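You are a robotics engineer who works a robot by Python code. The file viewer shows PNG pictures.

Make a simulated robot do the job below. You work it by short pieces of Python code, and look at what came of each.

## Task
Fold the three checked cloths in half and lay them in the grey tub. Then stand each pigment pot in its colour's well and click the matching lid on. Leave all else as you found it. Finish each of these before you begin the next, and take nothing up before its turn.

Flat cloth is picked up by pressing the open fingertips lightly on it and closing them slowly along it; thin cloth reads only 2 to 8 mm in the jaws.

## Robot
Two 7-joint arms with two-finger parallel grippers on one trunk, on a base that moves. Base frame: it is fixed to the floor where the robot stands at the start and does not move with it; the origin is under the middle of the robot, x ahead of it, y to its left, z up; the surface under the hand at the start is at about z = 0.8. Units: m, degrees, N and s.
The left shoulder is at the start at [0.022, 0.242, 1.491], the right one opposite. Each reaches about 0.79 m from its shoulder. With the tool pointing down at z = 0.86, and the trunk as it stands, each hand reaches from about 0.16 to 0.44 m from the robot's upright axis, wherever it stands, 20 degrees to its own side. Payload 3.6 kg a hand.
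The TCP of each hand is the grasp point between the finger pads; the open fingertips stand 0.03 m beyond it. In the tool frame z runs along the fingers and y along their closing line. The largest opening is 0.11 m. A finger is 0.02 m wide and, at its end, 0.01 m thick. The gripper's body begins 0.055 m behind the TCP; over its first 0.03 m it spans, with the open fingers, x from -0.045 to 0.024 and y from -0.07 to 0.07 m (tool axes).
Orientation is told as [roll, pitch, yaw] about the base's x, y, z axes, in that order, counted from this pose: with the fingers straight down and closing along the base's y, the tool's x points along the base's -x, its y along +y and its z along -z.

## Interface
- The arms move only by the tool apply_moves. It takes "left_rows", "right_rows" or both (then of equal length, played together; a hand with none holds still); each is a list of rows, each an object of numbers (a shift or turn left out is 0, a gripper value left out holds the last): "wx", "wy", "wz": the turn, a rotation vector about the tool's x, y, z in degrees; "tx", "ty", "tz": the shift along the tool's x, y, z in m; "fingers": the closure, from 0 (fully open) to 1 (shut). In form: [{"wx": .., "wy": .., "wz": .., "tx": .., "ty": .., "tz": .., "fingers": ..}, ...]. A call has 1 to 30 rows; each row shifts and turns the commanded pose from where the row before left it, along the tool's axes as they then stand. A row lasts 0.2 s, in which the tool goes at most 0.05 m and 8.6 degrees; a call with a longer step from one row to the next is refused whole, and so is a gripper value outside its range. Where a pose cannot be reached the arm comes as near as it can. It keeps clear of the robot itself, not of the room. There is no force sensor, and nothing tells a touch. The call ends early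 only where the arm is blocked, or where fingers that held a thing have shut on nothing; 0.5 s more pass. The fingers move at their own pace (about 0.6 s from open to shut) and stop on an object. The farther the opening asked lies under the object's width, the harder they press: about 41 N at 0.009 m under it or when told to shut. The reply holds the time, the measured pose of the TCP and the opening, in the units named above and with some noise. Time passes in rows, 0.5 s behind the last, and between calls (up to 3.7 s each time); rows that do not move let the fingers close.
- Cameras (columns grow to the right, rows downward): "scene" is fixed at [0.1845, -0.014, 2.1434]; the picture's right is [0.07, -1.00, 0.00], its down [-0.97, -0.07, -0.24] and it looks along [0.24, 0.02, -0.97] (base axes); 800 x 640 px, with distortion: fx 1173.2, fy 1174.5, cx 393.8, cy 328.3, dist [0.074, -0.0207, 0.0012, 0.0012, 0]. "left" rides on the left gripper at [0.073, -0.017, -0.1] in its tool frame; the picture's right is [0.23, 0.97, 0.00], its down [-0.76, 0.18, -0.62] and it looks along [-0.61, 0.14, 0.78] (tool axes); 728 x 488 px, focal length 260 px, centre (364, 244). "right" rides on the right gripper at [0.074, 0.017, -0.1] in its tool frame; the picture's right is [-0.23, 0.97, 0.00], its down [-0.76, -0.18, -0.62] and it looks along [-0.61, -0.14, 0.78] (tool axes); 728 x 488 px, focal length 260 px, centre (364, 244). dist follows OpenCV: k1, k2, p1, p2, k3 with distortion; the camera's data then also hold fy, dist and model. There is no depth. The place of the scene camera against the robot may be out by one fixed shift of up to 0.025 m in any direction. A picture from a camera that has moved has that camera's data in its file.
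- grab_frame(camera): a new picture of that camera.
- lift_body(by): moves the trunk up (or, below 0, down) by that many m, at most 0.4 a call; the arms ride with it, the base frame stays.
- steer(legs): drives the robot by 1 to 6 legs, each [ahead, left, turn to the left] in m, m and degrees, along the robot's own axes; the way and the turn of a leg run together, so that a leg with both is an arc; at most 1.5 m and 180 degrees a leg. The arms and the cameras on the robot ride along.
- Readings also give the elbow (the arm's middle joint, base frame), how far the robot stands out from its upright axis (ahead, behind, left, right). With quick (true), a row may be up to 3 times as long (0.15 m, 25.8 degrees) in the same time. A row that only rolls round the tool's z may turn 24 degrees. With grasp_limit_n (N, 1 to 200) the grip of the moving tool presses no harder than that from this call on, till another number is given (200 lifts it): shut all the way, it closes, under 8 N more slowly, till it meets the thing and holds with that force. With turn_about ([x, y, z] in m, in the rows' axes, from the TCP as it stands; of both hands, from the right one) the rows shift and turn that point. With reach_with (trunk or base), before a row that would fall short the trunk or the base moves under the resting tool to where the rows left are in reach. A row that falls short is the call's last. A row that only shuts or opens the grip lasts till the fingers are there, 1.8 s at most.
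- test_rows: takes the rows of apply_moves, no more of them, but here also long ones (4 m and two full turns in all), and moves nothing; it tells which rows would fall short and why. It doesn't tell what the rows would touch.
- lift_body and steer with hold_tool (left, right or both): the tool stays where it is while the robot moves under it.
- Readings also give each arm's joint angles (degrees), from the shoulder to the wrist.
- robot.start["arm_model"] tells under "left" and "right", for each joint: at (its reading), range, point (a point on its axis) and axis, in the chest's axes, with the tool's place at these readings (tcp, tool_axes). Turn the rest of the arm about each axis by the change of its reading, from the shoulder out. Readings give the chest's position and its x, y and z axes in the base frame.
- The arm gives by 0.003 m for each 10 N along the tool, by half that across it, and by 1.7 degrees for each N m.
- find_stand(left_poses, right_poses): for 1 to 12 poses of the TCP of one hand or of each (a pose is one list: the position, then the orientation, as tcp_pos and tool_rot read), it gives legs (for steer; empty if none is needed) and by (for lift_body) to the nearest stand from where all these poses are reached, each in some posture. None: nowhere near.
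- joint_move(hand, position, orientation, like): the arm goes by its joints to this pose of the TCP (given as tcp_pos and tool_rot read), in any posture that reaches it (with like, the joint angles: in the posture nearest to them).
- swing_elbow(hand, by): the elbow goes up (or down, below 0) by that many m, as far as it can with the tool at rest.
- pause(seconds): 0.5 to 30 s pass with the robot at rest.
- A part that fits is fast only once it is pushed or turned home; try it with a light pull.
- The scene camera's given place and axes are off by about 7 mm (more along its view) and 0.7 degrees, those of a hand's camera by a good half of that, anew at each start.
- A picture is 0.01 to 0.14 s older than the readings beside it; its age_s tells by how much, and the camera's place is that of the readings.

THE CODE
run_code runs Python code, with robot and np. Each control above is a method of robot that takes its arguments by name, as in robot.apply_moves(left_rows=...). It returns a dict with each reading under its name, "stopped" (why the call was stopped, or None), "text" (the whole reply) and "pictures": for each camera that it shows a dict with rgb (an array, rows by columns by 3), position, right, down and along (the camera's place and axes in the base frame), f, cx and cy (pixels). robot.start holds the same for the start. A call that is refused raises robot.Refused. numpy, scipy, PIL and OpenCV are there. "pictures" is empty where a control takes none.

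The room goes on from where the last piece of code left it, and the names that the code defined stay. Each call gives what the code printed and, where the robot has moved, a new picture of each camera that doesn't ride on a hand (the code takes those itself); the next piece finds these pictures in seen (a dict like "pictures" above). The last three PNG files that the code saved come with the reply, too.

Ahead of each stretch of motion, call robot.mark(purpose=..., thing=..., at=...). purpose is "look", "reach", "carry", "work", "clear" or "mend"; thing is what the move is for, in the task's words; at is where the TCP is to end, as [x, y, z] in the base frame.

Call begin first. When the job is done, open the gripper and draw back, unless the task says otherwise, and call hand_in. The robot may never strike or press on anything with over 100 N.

Request:
begin()

```text
The code runs in /workdir/runs/start0.
t: 0.0
left_tcp_pos: [0.3969, 0.1111, 1.0251]
left_tool_rot: [0.2, 0.2, 0.4]
left_width: 0.1102
left_joint angles: [13.7, -7.2, -15.8, 84.6, 39.9, -123.9, 60.1]
left_elbow: [0.1208, 0.195, 1.1971]
right_tcp_pos: [0.3984, -0.2539, 0.9962]
right_tool_rot: [-0.1, 0.3, 0.3]
right_width: 0.1102
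right_joint angles: [11.3, -0.2, 2.4, 84.2, 139.9, 117.3, 138.0]
right_elbow: [0.1103, -0.2419, 1.19]
trunk travel left (down, up): [-0.604, 0.159]
robot x, y, heading: [-0.003, -0.0004, 0.0]
stands out: [0.46, 0.28, 0.3, 0.32]
chest position: [0.0028, -0.0001, 1.4908]
chest axes: [[1.0, 0.0, -0.0069], [0.0, 1.0, 0.0001], [0.0069, -0.0001, 1.0]]
at 0 s; pictures: scene
```

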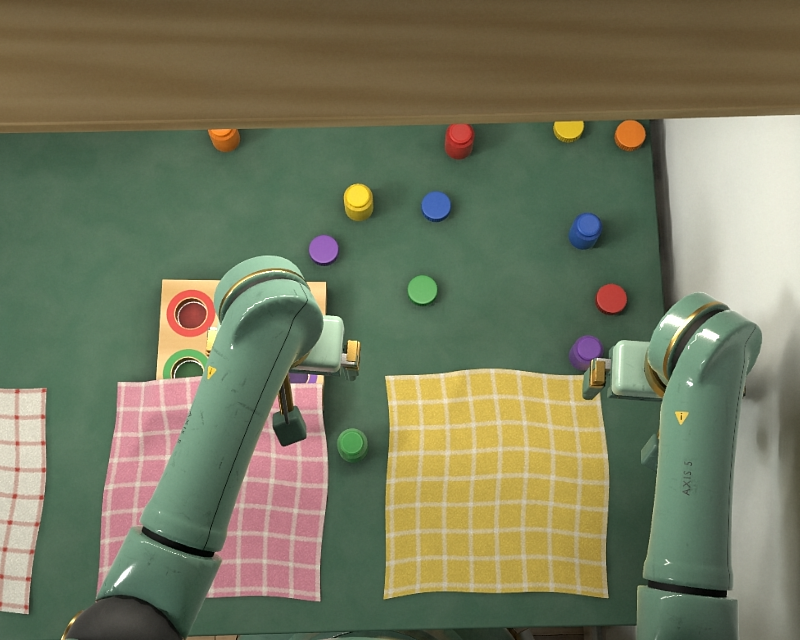

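```python
from PIL import Image
import json
print({k:(v if k not in('pictures',) else None) for k,v in robot.start.items()})
for c in ['scene','left','right']:
    r=robot.grab_frame(camera=c)
    p=r['pictures'][c]
    print(c,{k:v for k,v in p.items() if k!='rgb'})
    im=Image.fromarray(p['rgb']); im=im.resize((im.width*2,im.height*2),Image.LANCZOS); im.save(c+'.png')
```

```text
{'stopped': None, 'text': 't: 0.0\nleft_tcp_pos: [0.3969, 0.1111, 1.0251]\nleft_tool_rot: [0.2, 0.2, 0.4]\nleft_width: 0.1102\nleft_joint angles: [13.7, -7.2, -15.8, 84.6, 39.9, -123.9, 60.1]\nleft_elbow: [0.1208, 0.195, 1.1971]\nright_tcp_pos: [0.3984, -0.2539, 0.9962]\nright_tool_rot: [-0.1, 0.3, 0.3]\nright_width: 0.1102\nright_joint angles: [11.3, -0.2, 2.4, 84.2, 139.9, 117.3, 138.0]\nright_elbow: [0.1103, -0.2419, 1.19]\ntrunk travel left (down, up): [-0.604, 0.159]\nrobot x, y, heading: [-0.003, -0.0004, 0.0]\nstands out: [0.46, 0.28, 0.3, 0.32]\nchest position: [0.0028, -0.0001, 1.4908]\nchest axes: [[1.0, 0.0, -0.0069], [0.0, 1.0, 0.0001], [0.0069, -0.0001, 1.0]]', 't': 0.0, 'left_tcp_pos': [0.3969, 0.1111, 1.0251], 'left_tool_rot': [0.2, 0.2, 0.4], 'left_width': 0.1102, 'left_joint angles': [13.7, -7.2, -15.8, 84.6, 39.9, -123.9, 60.1], 'left_elbow': [0.1208, 0.195, 1.1971], 'right_tcp_pos': [0.3984, -0.2539, 0.9962], 'right_tool_rot': [-0.1, 0.3, 0.3], 'right_width': 0.1102, 'right_joint angles': [11.3, -0.2, 2.4, 84.2, 139.9, 117.3, 138.0], 'right_elbow': [0.1103, -0.2419, 1.19], 'trunk travel left (down, up)': [-0.604, 0.159], 'robot x, y, heading': [-0.003, -0.0004, 0.0], 'stands out': [0.46, 0.28, 0.3, 0.32], 'chest position': [0.0028, -0.0001, 1.4908], 'chest axes': [[1.0, 0.0, -0.0069], [0.0, 1.0, 0.0001], [0.0069, -0.0001, 1.0]], 'pictures': None, 'arm_model': {'left': {'at':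 [13.72, -7.21, -15.82, 84.58, 39.9, -123.86, 60.1], 'range': [[-66.0, 170.0], [-23.0, 147.0], [-147.0, 147.0], [2.0, 144.0], [-164.0, 164.0], [-164.0, 164.0], [-172.0, 172.0]], 'point': [[0.0195, 0.1738, 0.0002], [0.0195, 0.2418, 0.0002], [0.0416, 0.23, -0.09], [0.1201, 0.1947, -0.2928], [0.2114, 0.1659, -0.3059], [0.3964, 0.1109, -0.2727], [0.3966, 0.111, -0.3277]], 'axis': [[0.0, -1.0, 0.0001], [0.9714, 0.0, 0.2376], [-0.2357, 0.1255, 0.9637], [-0.2935, -0.9545, 0.0526], [-0.9446, 0.2811, -0.1696], [-0.7491, -0.4383, 0.4967], [-0.0029, -0.0029, 1.0]], 'slides': [False, False, False, False, False, False, False], 'tcp': [0.397, 0.1114, -0.4627], 'tool_axes': [[-1.0, -0.0069, -0.003], [-0.0069, 1.0, 0.0029], [0.0029, 0.0029, -1.0]]}, 'right': {'at': [11.27, -0.19, 2.42, 84.19, 139.89, 117.28, 137.96], 'range': [[-66.0, 170.0], [-23.0, 147.0], [-147.0, 147.0], [2.0, 144.0], [-164.0, 164.0], [-164.0, 164.0], [-172.0, 172.0]], 'point': [[0.0195, -0.1736, 0.0003], [0.0195, -0.2416, 0.0003], [0.0379, -0.2413, -0.0915], [0.1092, -0.2419, -0.3], [0.2036, -0.2455, -0.3202], [0.3984, -0.2536, -0.3016], [0.3985, -0.2537, -0.3566]], 'axis': [[0.0, -1.0, 0.0001], [-0.9806, 0.0, -0.1958], [0.1958, 0.0032, -0.9806], [-0.0408, -0.9991, -0.0114], [0.9946, -0.0417, 0.0952], [0.5778, 0.645, -0.5002], [0.0017, -0.0015, -1.0]], 'slides': [False, False, False, False, False, False, False], 'tcp': [0.3987, -0.2539, -0.4916], 'tool_axes': [[-1.0, -0.0045, -0.0017], [-0.0045, 1.0, -0.0015], [0.0017, -0.0015, -1.0]]}}}
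scene {'position': array([ 0.1845, -0.014 ,  2.1434]), 'right': array([ 0.0739, -0.9973,  0.    ]), 'down': array([-0.9683, -0.0718, -0.2392]), 'along': array([ 0.2386,  0.0177, -0.971 ]), 'f': 1173.2, 'cx': 393.8, 'cy': 328.3, 'fy': 1174.5, 'dist': array([ 0.074 , -0.0207,  0.0012,  0.0012,  0.    ]), 'model': 'radial', 'age_s': 0.027}
left {'position': array([0.324 , 0.093 , 1.1258]), 'right': array([-0.2335,  0.9724,  0.003 ]), 'down': array([0.7624, 0.1812, 0.6212]), 'along': array([ 0.6035,  0.1473, -0.7837]), 'f': 259.5, 'cx': 364.0, 'cy': 244.0, 'age_s': 0.038}
right {'position': array([ 0.3251, -0.2372,  1.0969]), 'right': array([ 0.2233,  0.9748, -0.0029]), 'down': array([ 0.7649, -0.1733,  0.6203]), 'along': array([ 0.6042, -0.1407, -0.7843]), 'f': 259.5, 'cx': 364.0, 'cy': 244.0, 'age_s': 0.027}
at 0 s; pictures: scene.png, left.png, right.png
```

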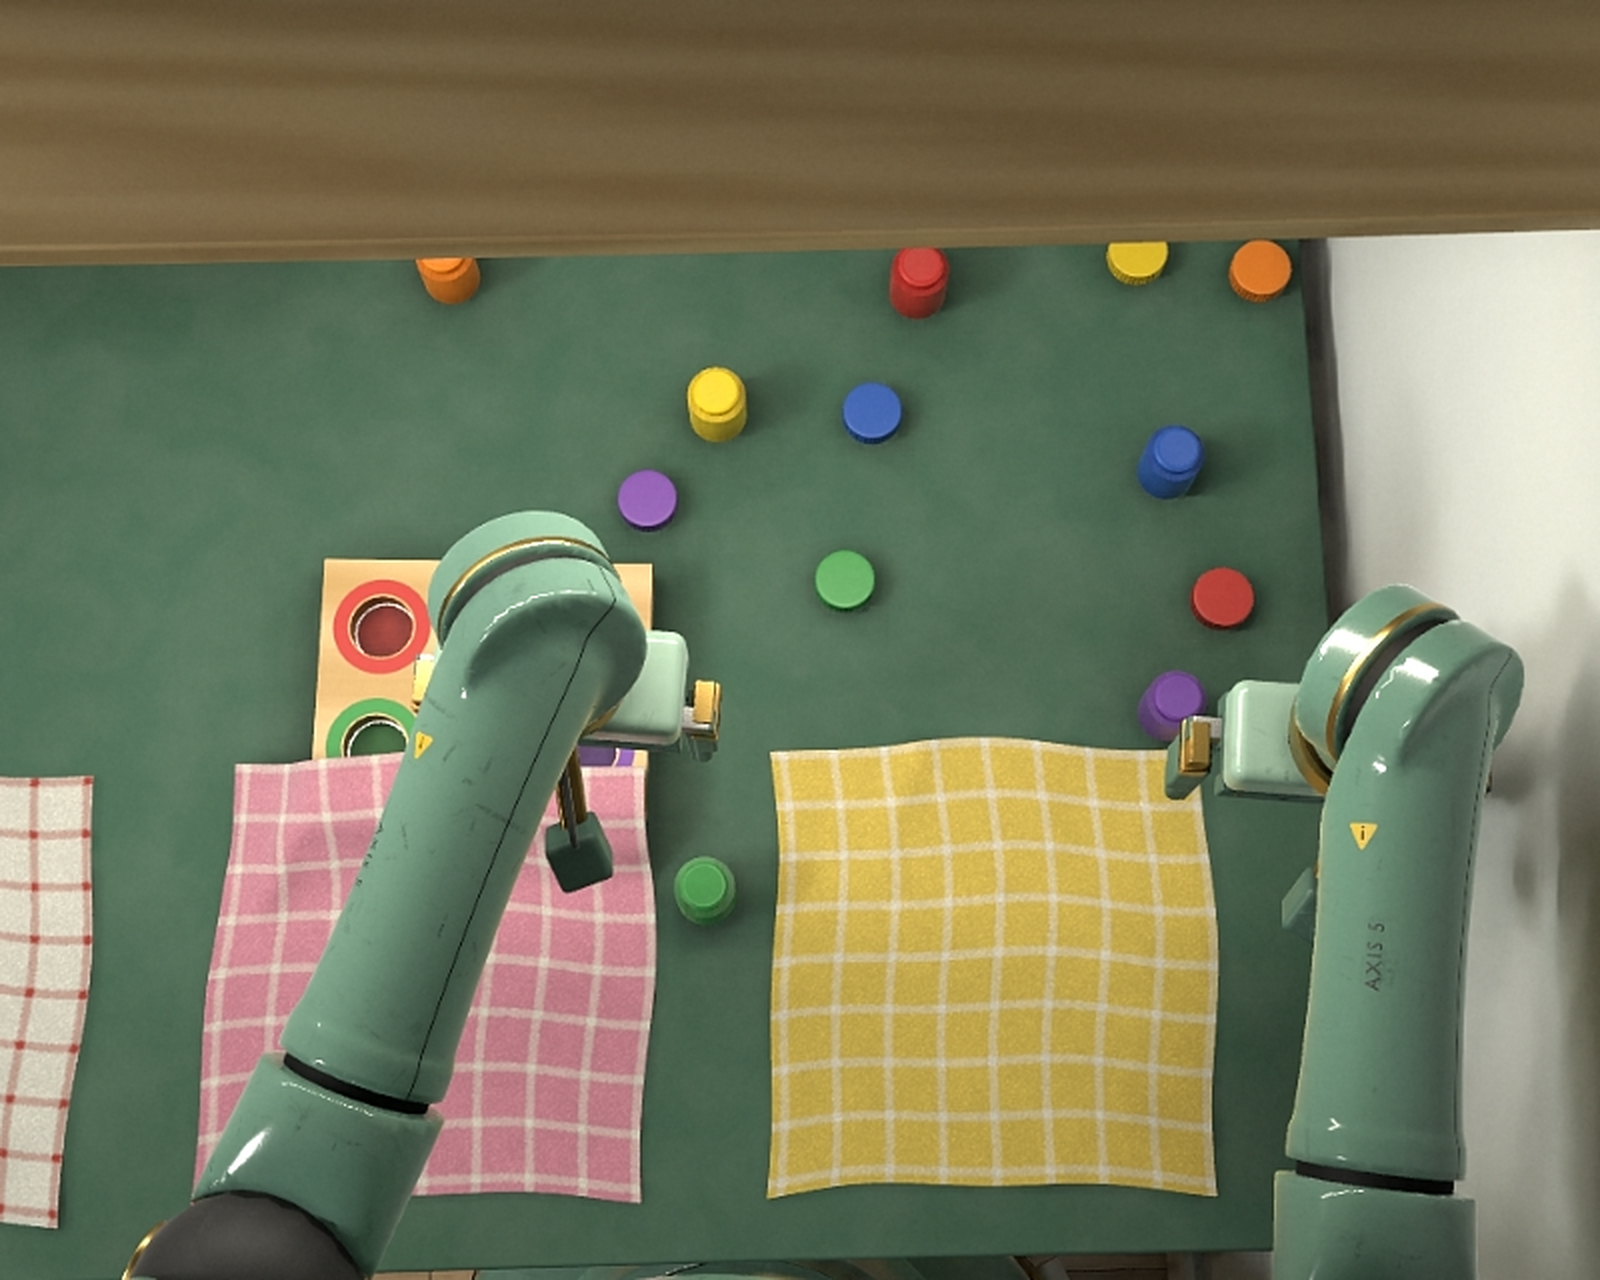

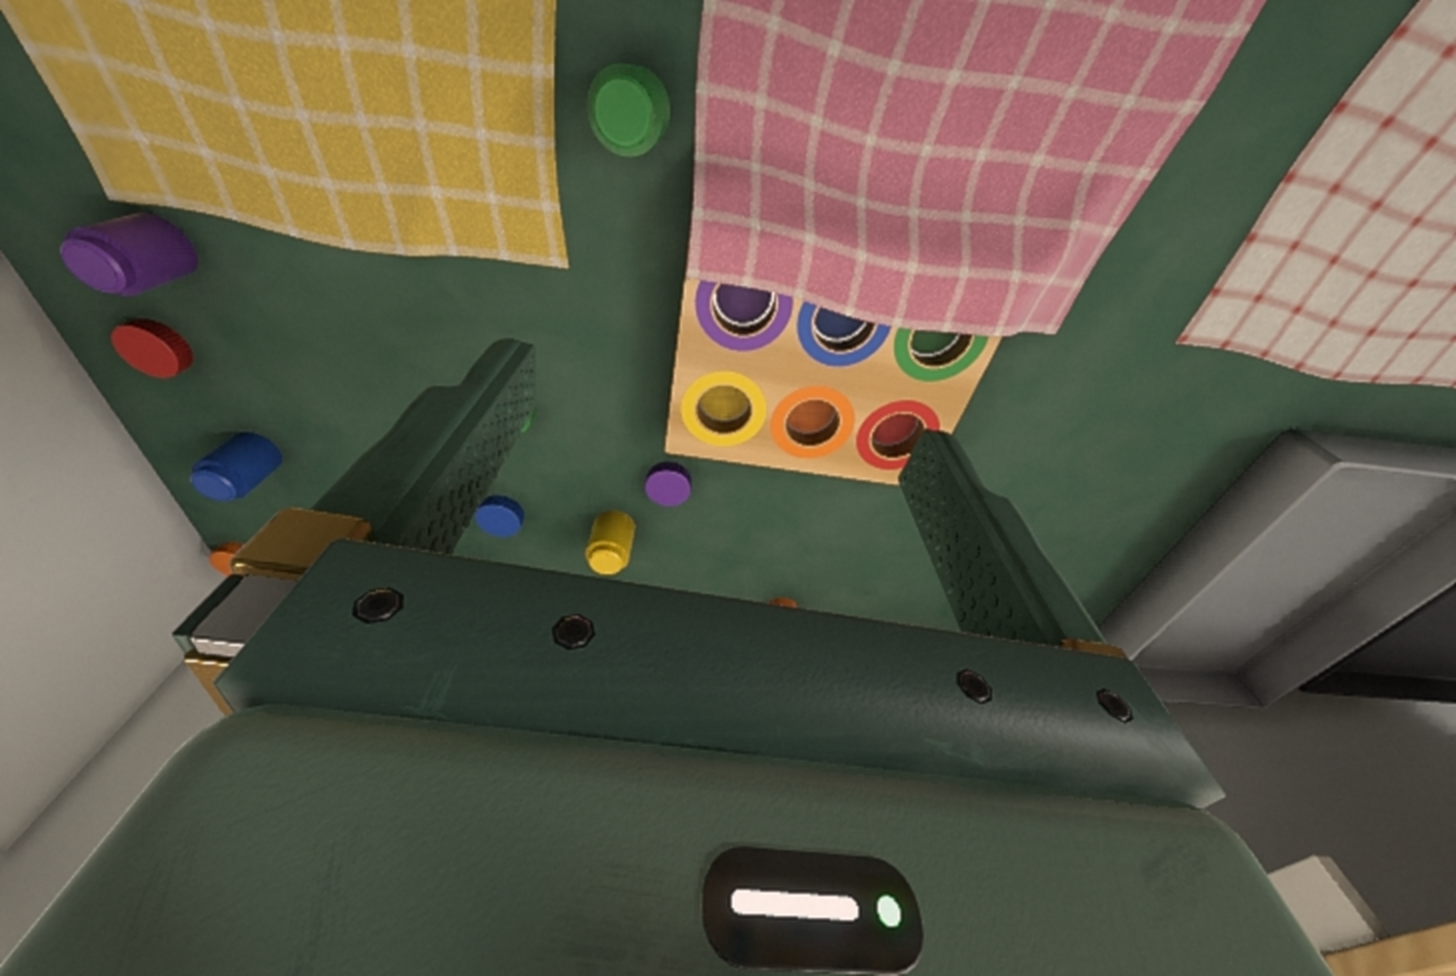

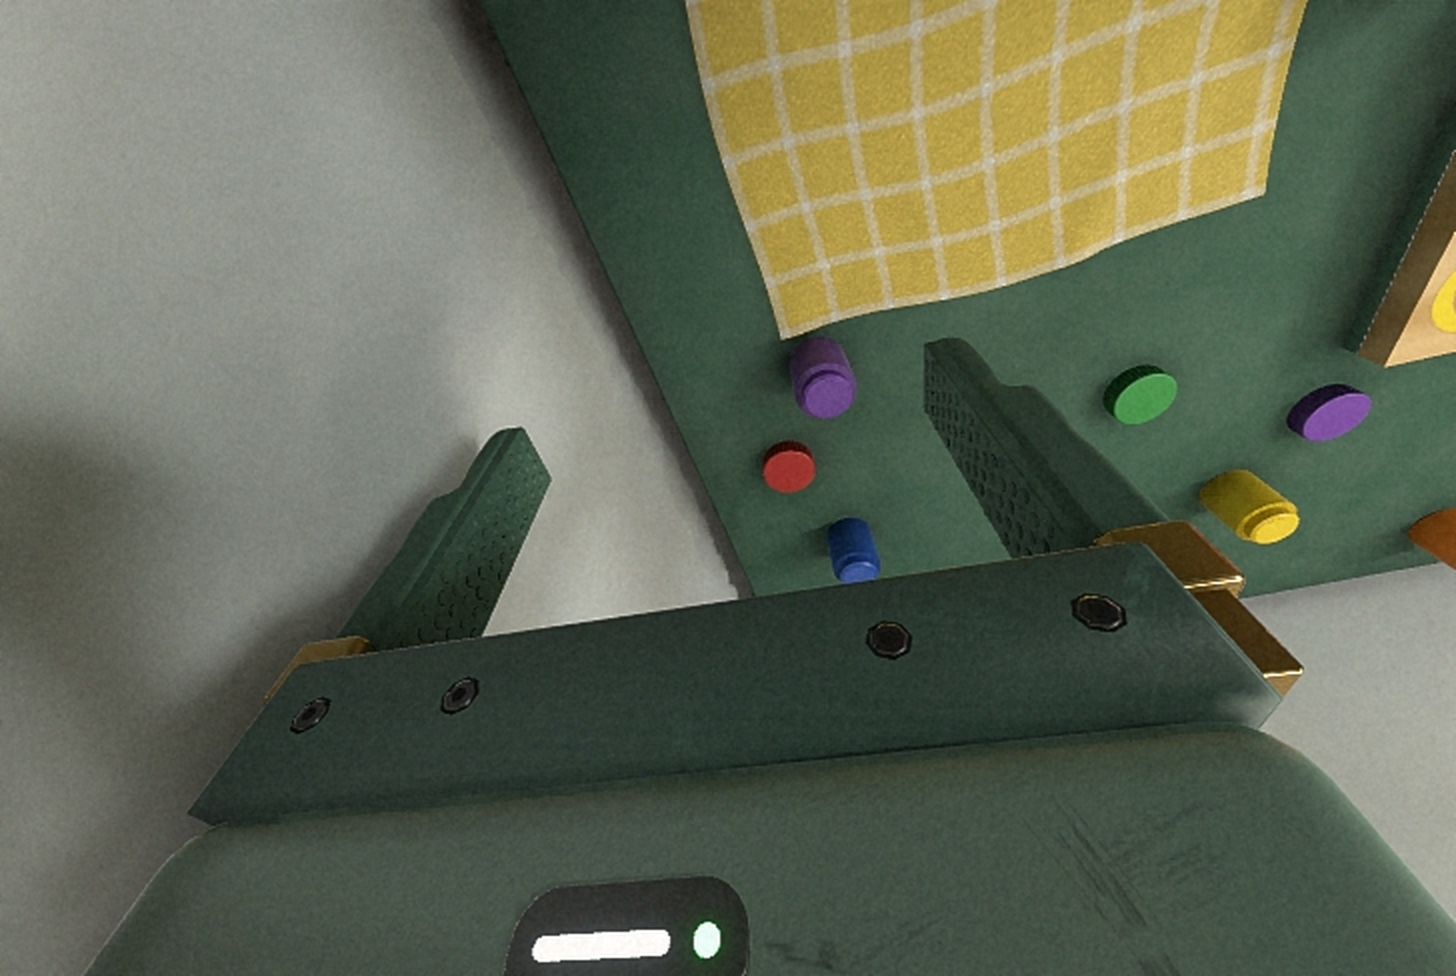

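```python
import cv2
from scipy.spatial.transform import Rotation as Rot
np.set_printoptions(precision=4,suppress=True,linewidth=160)
def grab(c):
    r=robot.grab_frame(camera=c); p=r['pictures'][c]; p['r']={k:v for k,v in r.items() if k not in('pictures','text')}; return p
def ray(p,u,v):
    if 'dist' in p and p['dist'] is not None:
        K=np.array([[p['f'],0,p['cx']],[0,p.get('fy',p['f']),p['cy']],[0,0,1]])
        x,y=cv2.undistortPoints(np.array([[[u,v]]],float),K,np.array(p['dist']))[0,0]
    else: x,y=(u-p['cx'])/p['f'],(v-p['cy'])/p['f']
    d=x*np.array(p['right'])+y*np.array(p['down'])+np.array(p['along'])
    return np.array(p['position']),d/np.linalg.norm(d)
def bp(p,u,v,z):
    o,d=ray(p,u,v); return o+d*(z-o[2])/d[2]
def proj(p,X):
    X=np.atleast_2d(X)-p['position']; M=np.array([p['right'],p['down'],p['along']]); Xc=X@M.T
    K=np.array([[p['f'],0,p['cx']],[0,p.get('fy',p['f']),p['cy']],[0,0,1]])
    D=np.array(p['dist']) if p.get('dist') is not None else np.zeros(5)
    return cv2.projectPoints(Xc,np.zeros(3),np.zeros(3),K,D)[0][:,0]
def tri(*obs):
    A=np.zeros((3,3));b=np.zeros(3);R=[]
    for p,u,v in obs:
        o,d=ray(p,u,v);M=np.eye(3)-np.outer(d,d);A+=M;b+=M@o;R.append((o,M))
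    X=np.linalg.solve(A,b);return X,np.array([np.linalg.norm(M@(X-o)) for o,M in R])
S0,L0,R0=grab('scene'),grab('left'),grab('right')
def T(s=None,l=None,r=None):
    o=[]
    if s:o.append((S0,s[0]/2,s[1]/2))
    if l:o.append((L0,l[0]/2,l[1]/2))
    if r:o.append((R0,r[0]/2,r[1]/2))
    return tri(*o)
for n,s,l,r in [('yc far left',(771,752),(568,267),(1265,194)),('yc far right',None,(108,198),(783,339)),('purple lid',(647,498),(668,485),(1331,415)),('red lid',(1223,596),(149,350),(789,468)),
 ('green lid',(845,578),None,(1143,397)),('blue lid',(872,409),(499,518),None),('yellow top',(715,390),(606,559),(1274,526)),('purple top',(1177,695),(96,262),(827,394)),('blue top',(1177,449),(214,483),(857,572)),('green top',(704,884),(626,113),None),
 ('tray corner',(652,564),(666,452),(1386,366)),('pink far left',(235,765),(1057,333),None),('pink far right',(646,768),(686,277),None),('white corner',(93,775),(1178,343),None),('red well',(382,626),(898,435),None)]:
    print(n,T(s,l,r))
    if l and r: print('    LR',T(None,l,r))
```

```text
yc far left (array([0.4423, 0.0192, 0.7924]), array([0.016 , 0.0064, 0.0098]))
    LR (array([0.4336, 0.0204, 0.7937]), array([0.0014, 0.0014]))
yc far right (array([ 0.4559, -0.2333,  0.7932]), array([0.0018, 0.0018]))
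    LR (array([ 0.4559, -0.2333,  0.7932]), array([0.0018, 0.0018]))
purple lid (array([0.5942, 0.1077, 0.7947]), array([0.014 , 0.0055, 0.01  ]))
    LR (array([0.5816, 0.107 , 0.8009]), array([0.0005, 0.0005]))
red lid (array([ 0.5613, -0.2473,  0.7908]), array([0.0117, 0.0077, 0.0074]))
    LR (array([ 0.549 , -0.2445,  0.7987]), array([0.0018, 0.0018]))
green lid (array([ 0.5563, -0.0143,  0.7938]), array([0.0116, 0.0116]))
blue lid (array([ 0.6803, -0.0322,  0.7724]), array([0.0034, 0.0034]))
yellow top (array([0.655 , 0.0703, 0.829 ]), array([0.0122, 0.0052, 0.0099]))
    LR (array([0.64  , 0.0696, 0.8359]), array([0., 0.]))
purple top (array([ 0.4869, -0.216 ,  0.828 ]), array([0.0145, 0.0081, 0.0085]))
    LR (array([ 0.4761, -0.2147,  0.8333]), array([0.0014, 0.0014]))
blue top (array([ 0.6424, -0.2112,  0.8251]), array([0.0085, 0.0074, 0.0054]))
    LR (array([ 0.6289, -0.2088,  0.8325]), array([0.0008, 0.0008]))
green top (array([0.3577, 0.05  , 0.8512]), array([0.0123, 0.0123]))
tray corner (array([0.5468, 0.0994, 0.8162]), array([0.0145, 0.0051, 0.0102]))
    LR (array([0.5361, 0.0999, 0.8204]), array([0.0012, 0.0012]))
pink far left (array([0.4114, 0.3243, 0.8105]), array([0.0129, 0.0129]))
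pink far right (array([0.4642, 0.0942, 0.6697]), array([0.0043, 0.0043]))
white corner (array([0.399 , 0.4023, 0.8132]), array([0.0132, 0.0132]))
red well (array([0.5067, 0.2584, 0.7991]), array([0.0117, 0.0117]))
at 0 s; pictures: none, as the robot has not moved
```

```python
from scipy.optimize import least_squares
pairs=[((771,752),(568,267),(1265,194)),((647,498),(668,485),(1331,415)),((1223,596),(149,350),(789,468)),((715,390),(606,559),(1274,526)),((1177,695),(96,262),(827,394)),((1177,449),(214,483),(857,572)),((652,564),(666,452),(1386,366))]
XS=np.array([T(None,l,r)[0] for s,l,r in pairs]);US=np.array([s for s,l,r in pairs])/2
def adj(p,x):
    q=dict(p);q['position']=np.array(p['position'])+x[:3];Rm=Rot.from_rotvec(x[3:6]).as_matrix()
    for k in('right','down','along'):q[k]=Rm@np.array(p[k])
    return q
def res(x): return np.r_[(proj(adj(S0,x),XS)-US).ravel()/1.5,x[:3]/0.02,x[3:]/0.012]
sx=least_squares(res,np.zeros(6)).x;print(sx,res(sx))
def scn(p=None): return adj(p or grab('scene'),sx)
S0c=scn(S0)
def topdown(p,z,xr=(0.1,0.9),yr=(-0.45,1.0),s=1000,grid=0.1):
    xs=np.arange(xr[1],xr[0],-1/s);ys=np.arange(yr[1],yr[0],-1/s)
    X,Y=np.meshgrid(xs,ys,indexing='ij');P=np.c_[X.ravel(),Y.ravel(),np.full(X.size,z)]
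    Pc=(P-p['position'])@np.array([p['right'],p['down'],p['along']]).T
    x=Pc[:,0]/Pc[:,2];y=Pc[:,1]/Pc[:,2]
    if p.get('dist') is not None:
        k1,k2,p1,p2,k3=p['dist'];r2=x*x+y*y;c=1+k1*r2+k2*r2*r2
        x,y=x*c+2*p1*x*y+p2*(r2+2*x*x),y*c+p1*(r2+2*y*y)+2*p2*x*y
    u=x*p['f']+p['cx'];v=y*p.get('fy',p['f'])+p['cy'];u[Pc[:,2]<=0]=-10
    im=cv2.remap(p['rgb'],u.reshape(X.shape).astype('f4'),v.reshape(X.shape).astype('f4'),cv2.INTER_CUBIC)
    im=np.ascontiguousarray(im)
    if grid:
        for gx in np.arange(np.ceil(xr[0]/grid)*grid,xr[1],grid):
            r=int(round((xr[1]-gx)*s));cv2.line(im,(0,r),(im.shape[1],r),(0,255,255),1);cv2.putText(im,'%.2f'%gx,(2,r-2),0,0.5,(255,255,255),1)
        for gy in np.arange(np.ceil(yr[0]/grid)*grid,yr[1],grid):
            c=int(round((yr[1]-gy)*s));cv2.line(im,(c,0),(c,im.shape[0]),(0,255,255),1);cv2.putText(im,'%.2f'%gy,(c+2,14),0,0.5,(255,255,255),1)
    return im
def sv(im,n): Image.fromarray(im).save(n+'.png')
sv(topdown(S0c,0.79),'a');sv(topdown(L0,0.79,yr=(-0.45,1.3)),'b');sv(topdown(R0,0.79,yr=(-0.9,0.5)),'c')
```

```text
[-0.0214  0.005   0.0248 -0.0023  0.0062  0.0042] [-0.4633 -0.573   0.0902  0.2927  0.0703 -0.242  -0.0014  1.0106  0.3956  0.6572  0.4498 -0.7129 -0.5849 -0.3761 -1.0701  0.2505  1.2417 -0.1938  0.5156
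  0.3514]
at 0 s; pictures: a.png, b.png, c.png
```

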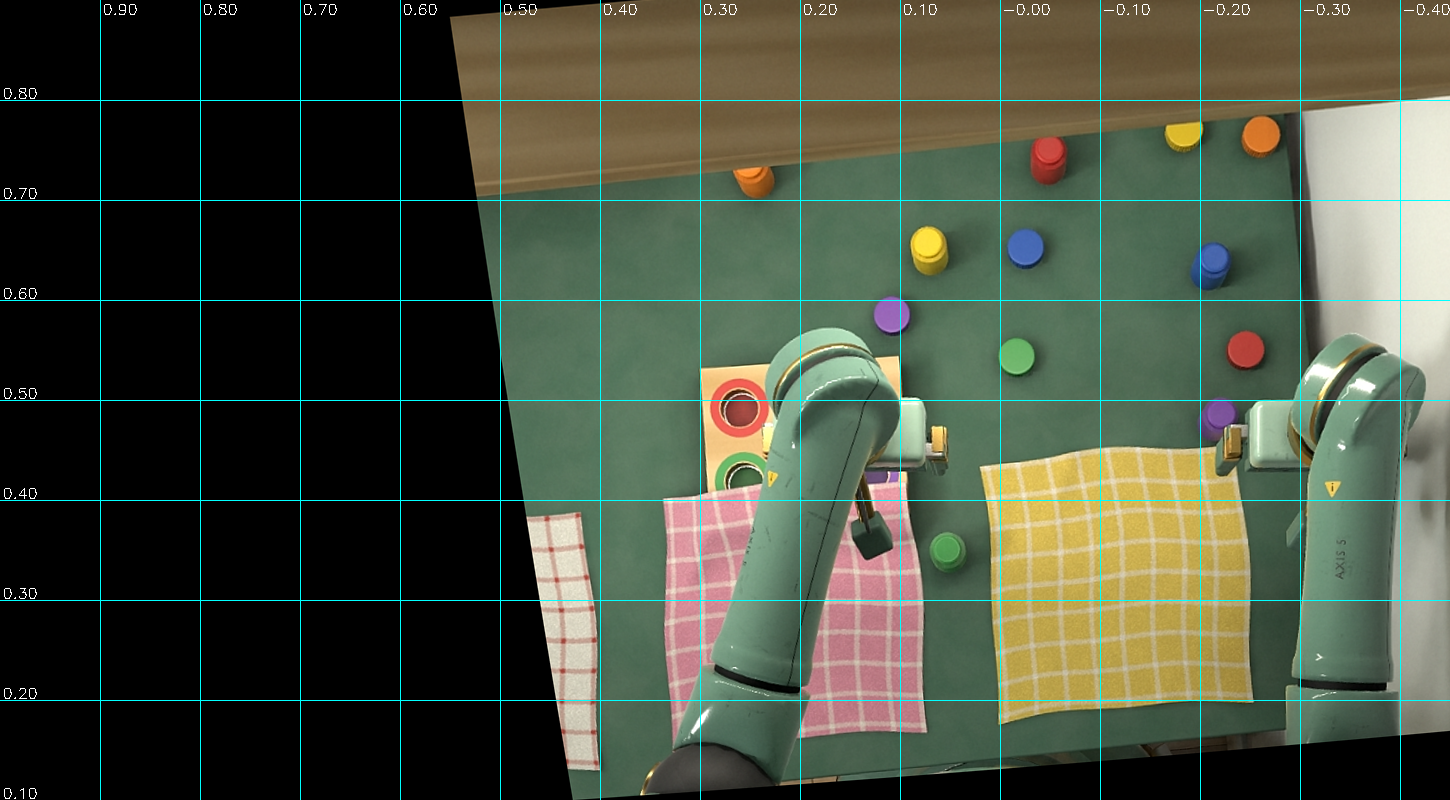

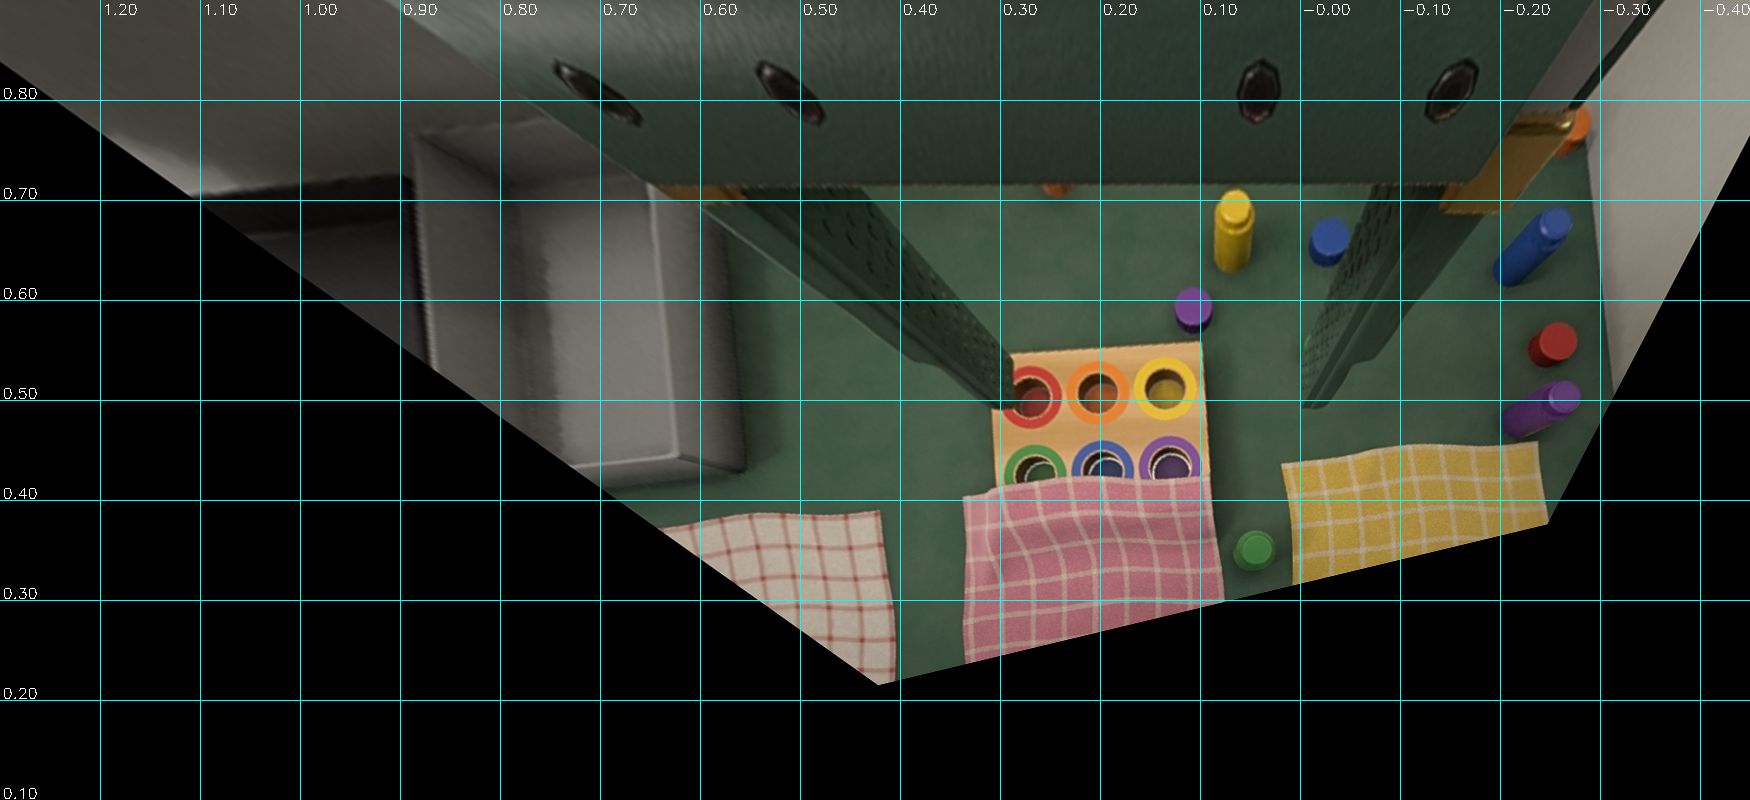

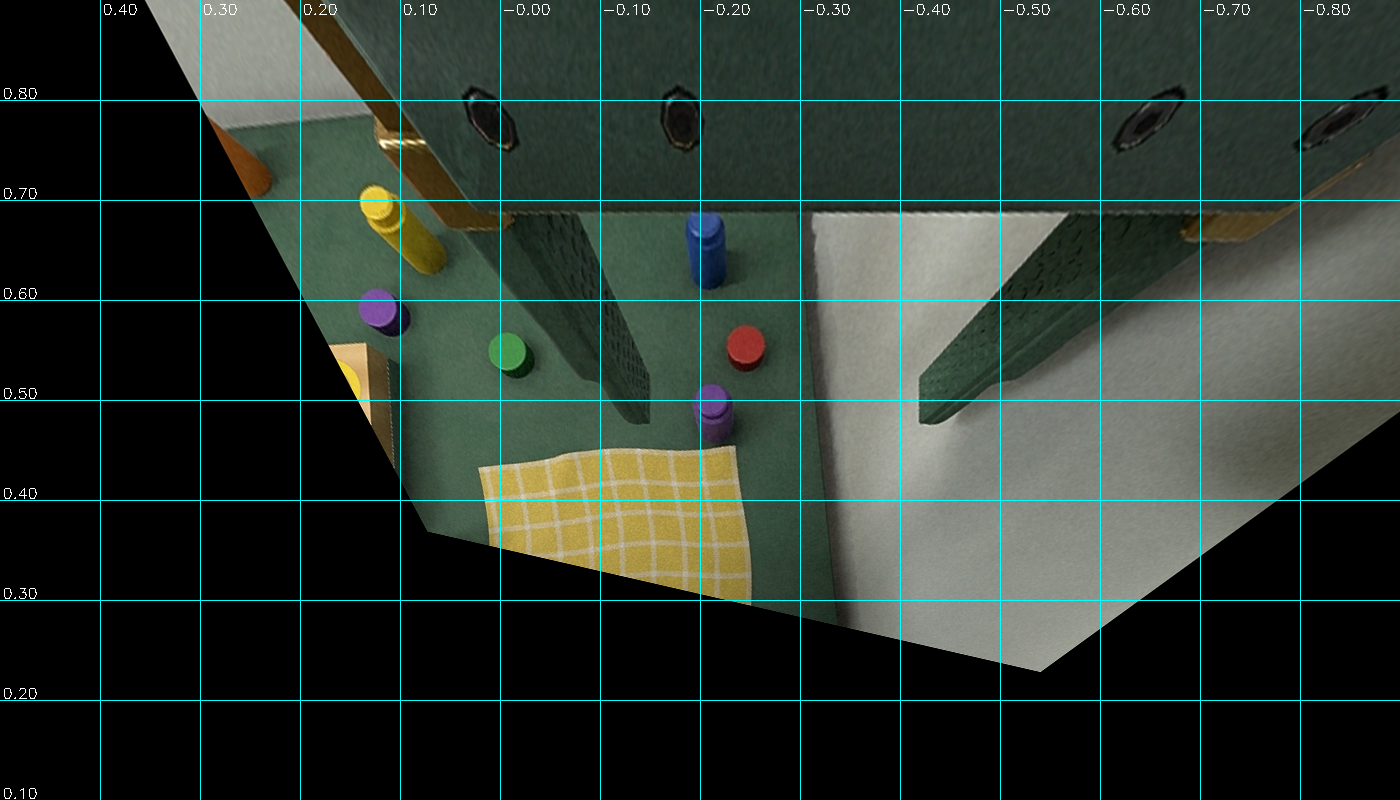

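```python
def crop(p,u0,v0,u1,v1,s,n,gain=1):
    im=Image.fromarray(np.clip(p['rgb'][v0:v1,u0:u1]*float(gain),0,255).astype('u1'));im=im.resize((im.width*s,im.height*s),Image.LANCZOS);im.save(n+'.png')
crop(L0,528,188,728,488,4,'a',1.6)
crop(S0,400,60,800,400,4,'b')
o,d1=ray(S0c,0,132);_,d2=ray(S0c,799,115);n=np.cross(d1,d2)
for u,v in[(1335,955),(1456,925)]:
    o2,d=ray(L0,u/2,v/2);t=n@(o-o2)/(n@d);print(o2+t*d)
for u,v in[(1296,430),(1336,460),(1456,470),(1456,444),(1140,655),(1262,703),(1247,676),(1303,690),(1456,697)]:
    print(u,v,[bp(L0,u/2,v/2,z) for z in(0.79,0.83,0.86)])
```

```text
[0.59   0.4718 1.0679]
[0.5868 0.5693 1.0524]
1296 430 [array([0.4278, 0.5637, 0.79  ]), array([0.4155, 0.5076, 0.83  ]), array([0.4062, 0.4656, 0.86  ])]
1336 460 [array([0.4432, 0.6199, 0.79  ]), array([0.429 , 0.5571, 0.83  ]), array([0.4183, 0.51  , 0.86  ])]
1456 470 [array([0.4286, 0.7239, 0.79  ]), array([0.4161, 0.6488, 0.83  ]), array([0.4068, 0.5924, 0.86  ])]
1456 444 [array([0.4093, 0.6966, 0.79  ]), array([0.3991, 0.6247, 0.83  ]), array([0.3915, 0.5708, 0.86  ])]
1140 655 [array([0.7072, 0.6576, 0.79  ]), array([0.6615, 0.5903, 0.83  ]), array([0.6273, 0.5399, 0.86  ])]
1262 703 [array([0.7598, 0.8777, 0.79  ]), array([0.7079, 0.7843, 0.83  ]), array([0.6689, 0.7142, 0.86  ])]
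1247 676 [array([0.7145, 0.8093, 0.79  ]), array([0.668, 0.724, 0.83 ]), array([0.6331, 0.66  , 0.86  ])]
1303 690 [array([0.724 , 0.9005, 0.79  ]), array([0.6763, 0.8043, 0.83  ]), array([0.6406, 0.7322, 0.86  ])]
1456 697 [array([0.6938, 1.098 , 0.79  ]), array([0.6498, 0.9783, 0.83  ]), array([0.6167, 0.8885, 0.86  ])]
at 0 s; pictures: a.png, b.png
```

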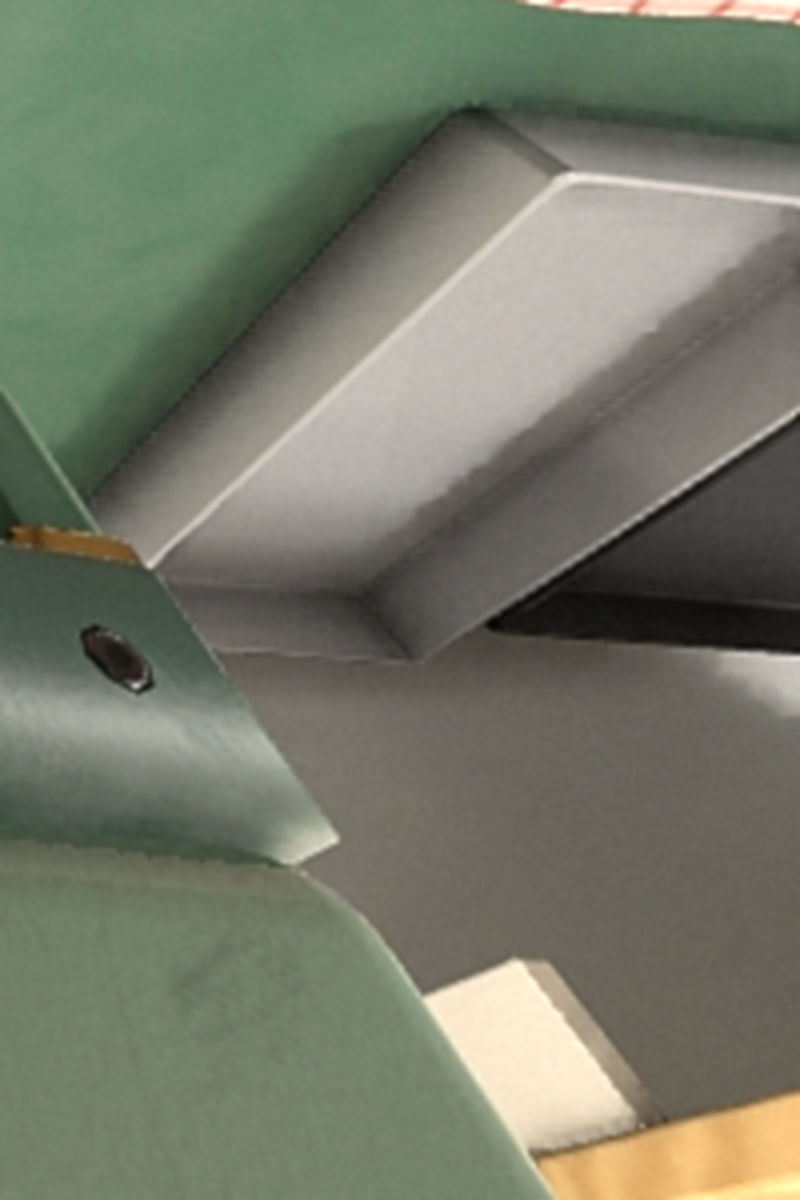

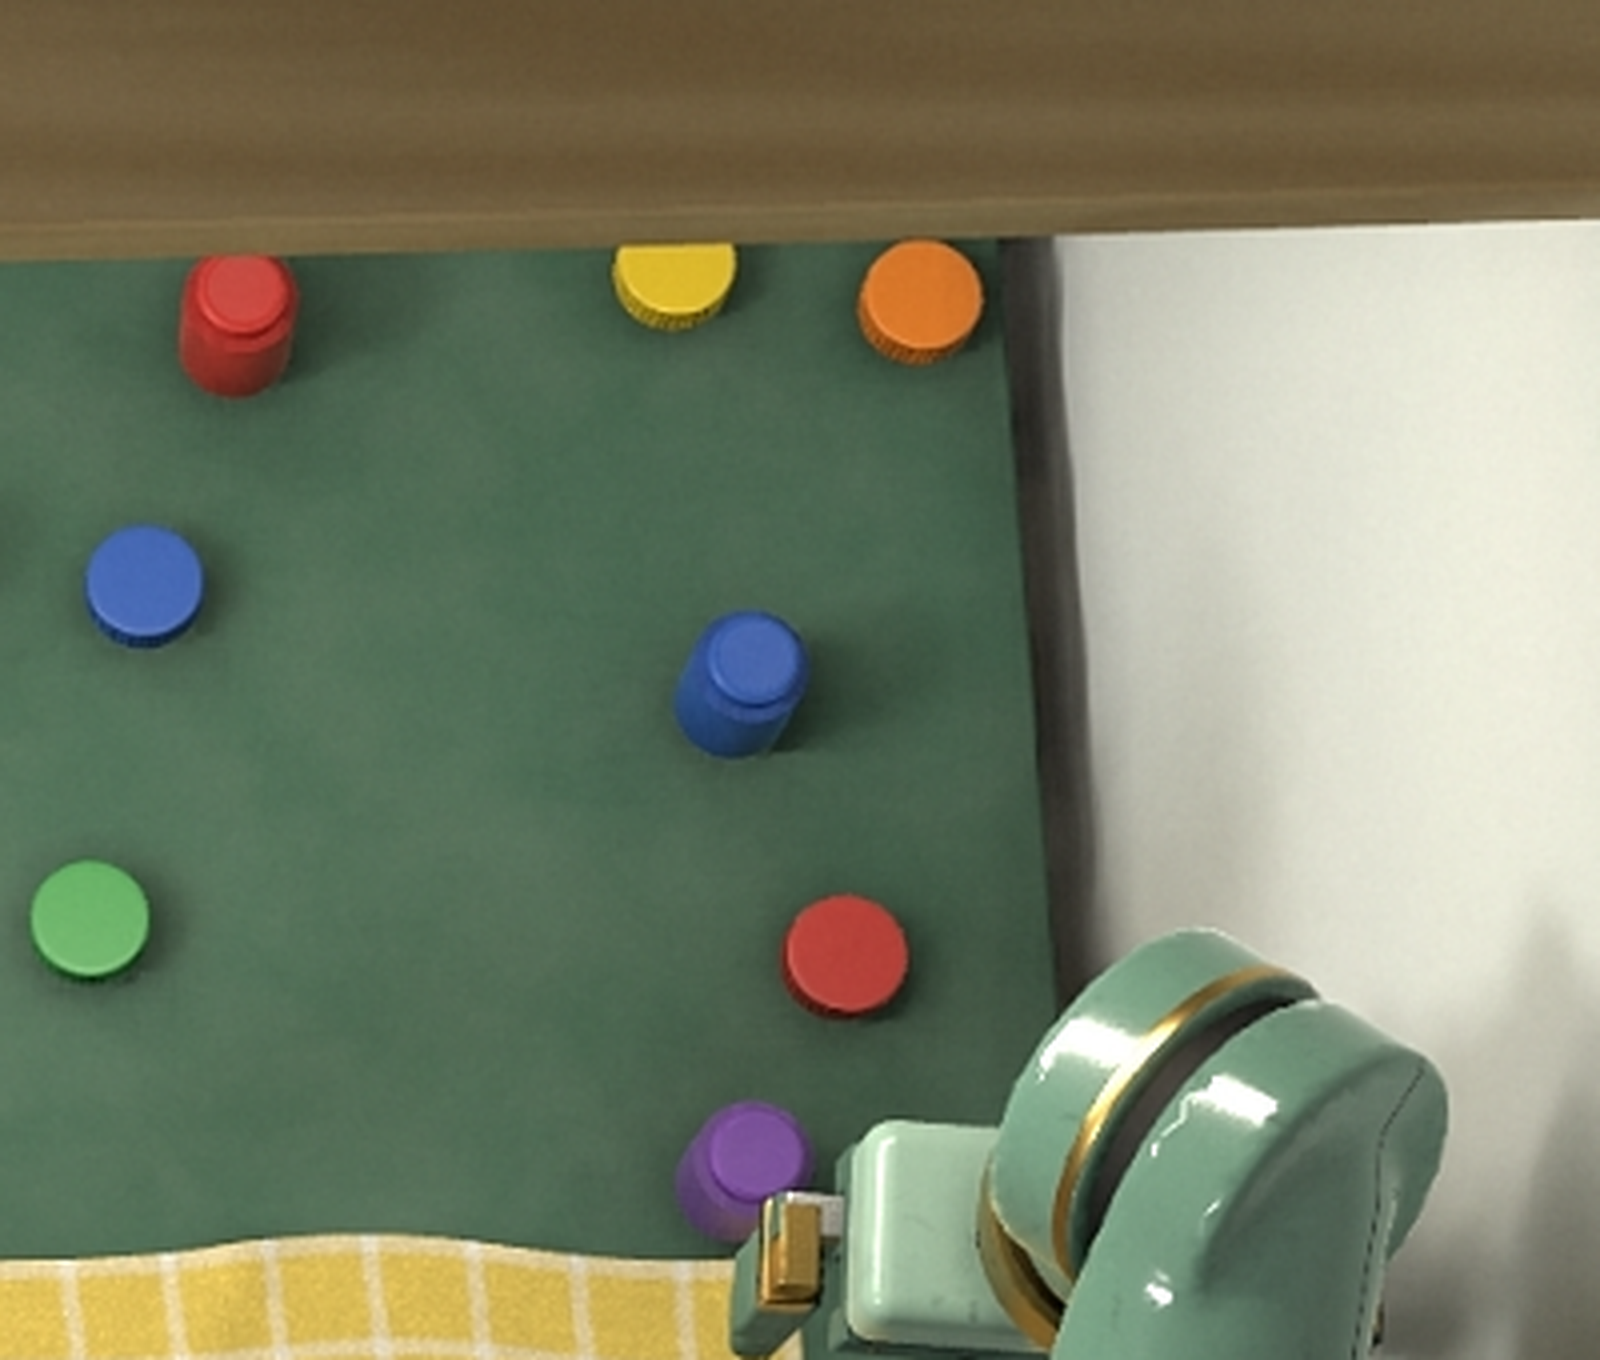

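```python
crop(L0,628,408,728,488,12,'a',1.3)
g=cv2.GaussianBlur(L0['rgb'],(0,0),1.0).astype(float)
im=np.clip((g[100:460,0:200]-70)*3,0,255).astype('u1');Image.fromarray(im).resize((800,1440)).save('b.png')
g=cv2.GaussianBlur(R0['rgb'],(0,0),1.0).astype(float)
im=np.clip((g-50)*2,0,255).astype('u1');Image.fromarray(im).resize((1456,976)).save('c.png')
for lp,rp in [([0.42,0.53,0.82,0,0,0],[0.2,0.53,0.82,0,0,0]),([0.65,0.66,0.84,0,-45,0],[0.45,0.66,0.84,0,0,0])]:
    print(robot.find_stand(left_poses=[lp],right_poses=[rp]))
```

```text
{'stopped': None, 'text': 'legs: [[-0.075, 0.375, 0.0]]\nby: -0.4', 'legs': [[-0.075, 0.375, 0.0]], 'by': -0.4, 'pictures': {}}
{'stopped': None, 'text': 'legs: [[0.15, 1.05, 0.0], [0.0, 0.0, -60.0]]\nby: -0.4', 'legs': [[0.15, 1.05, 0.0], [0.0, 0.0, -60.0]], 'by': -0.4, 'pictures': {}}
at 0 s; pictures: scene, a.png, b.png, c.png
```

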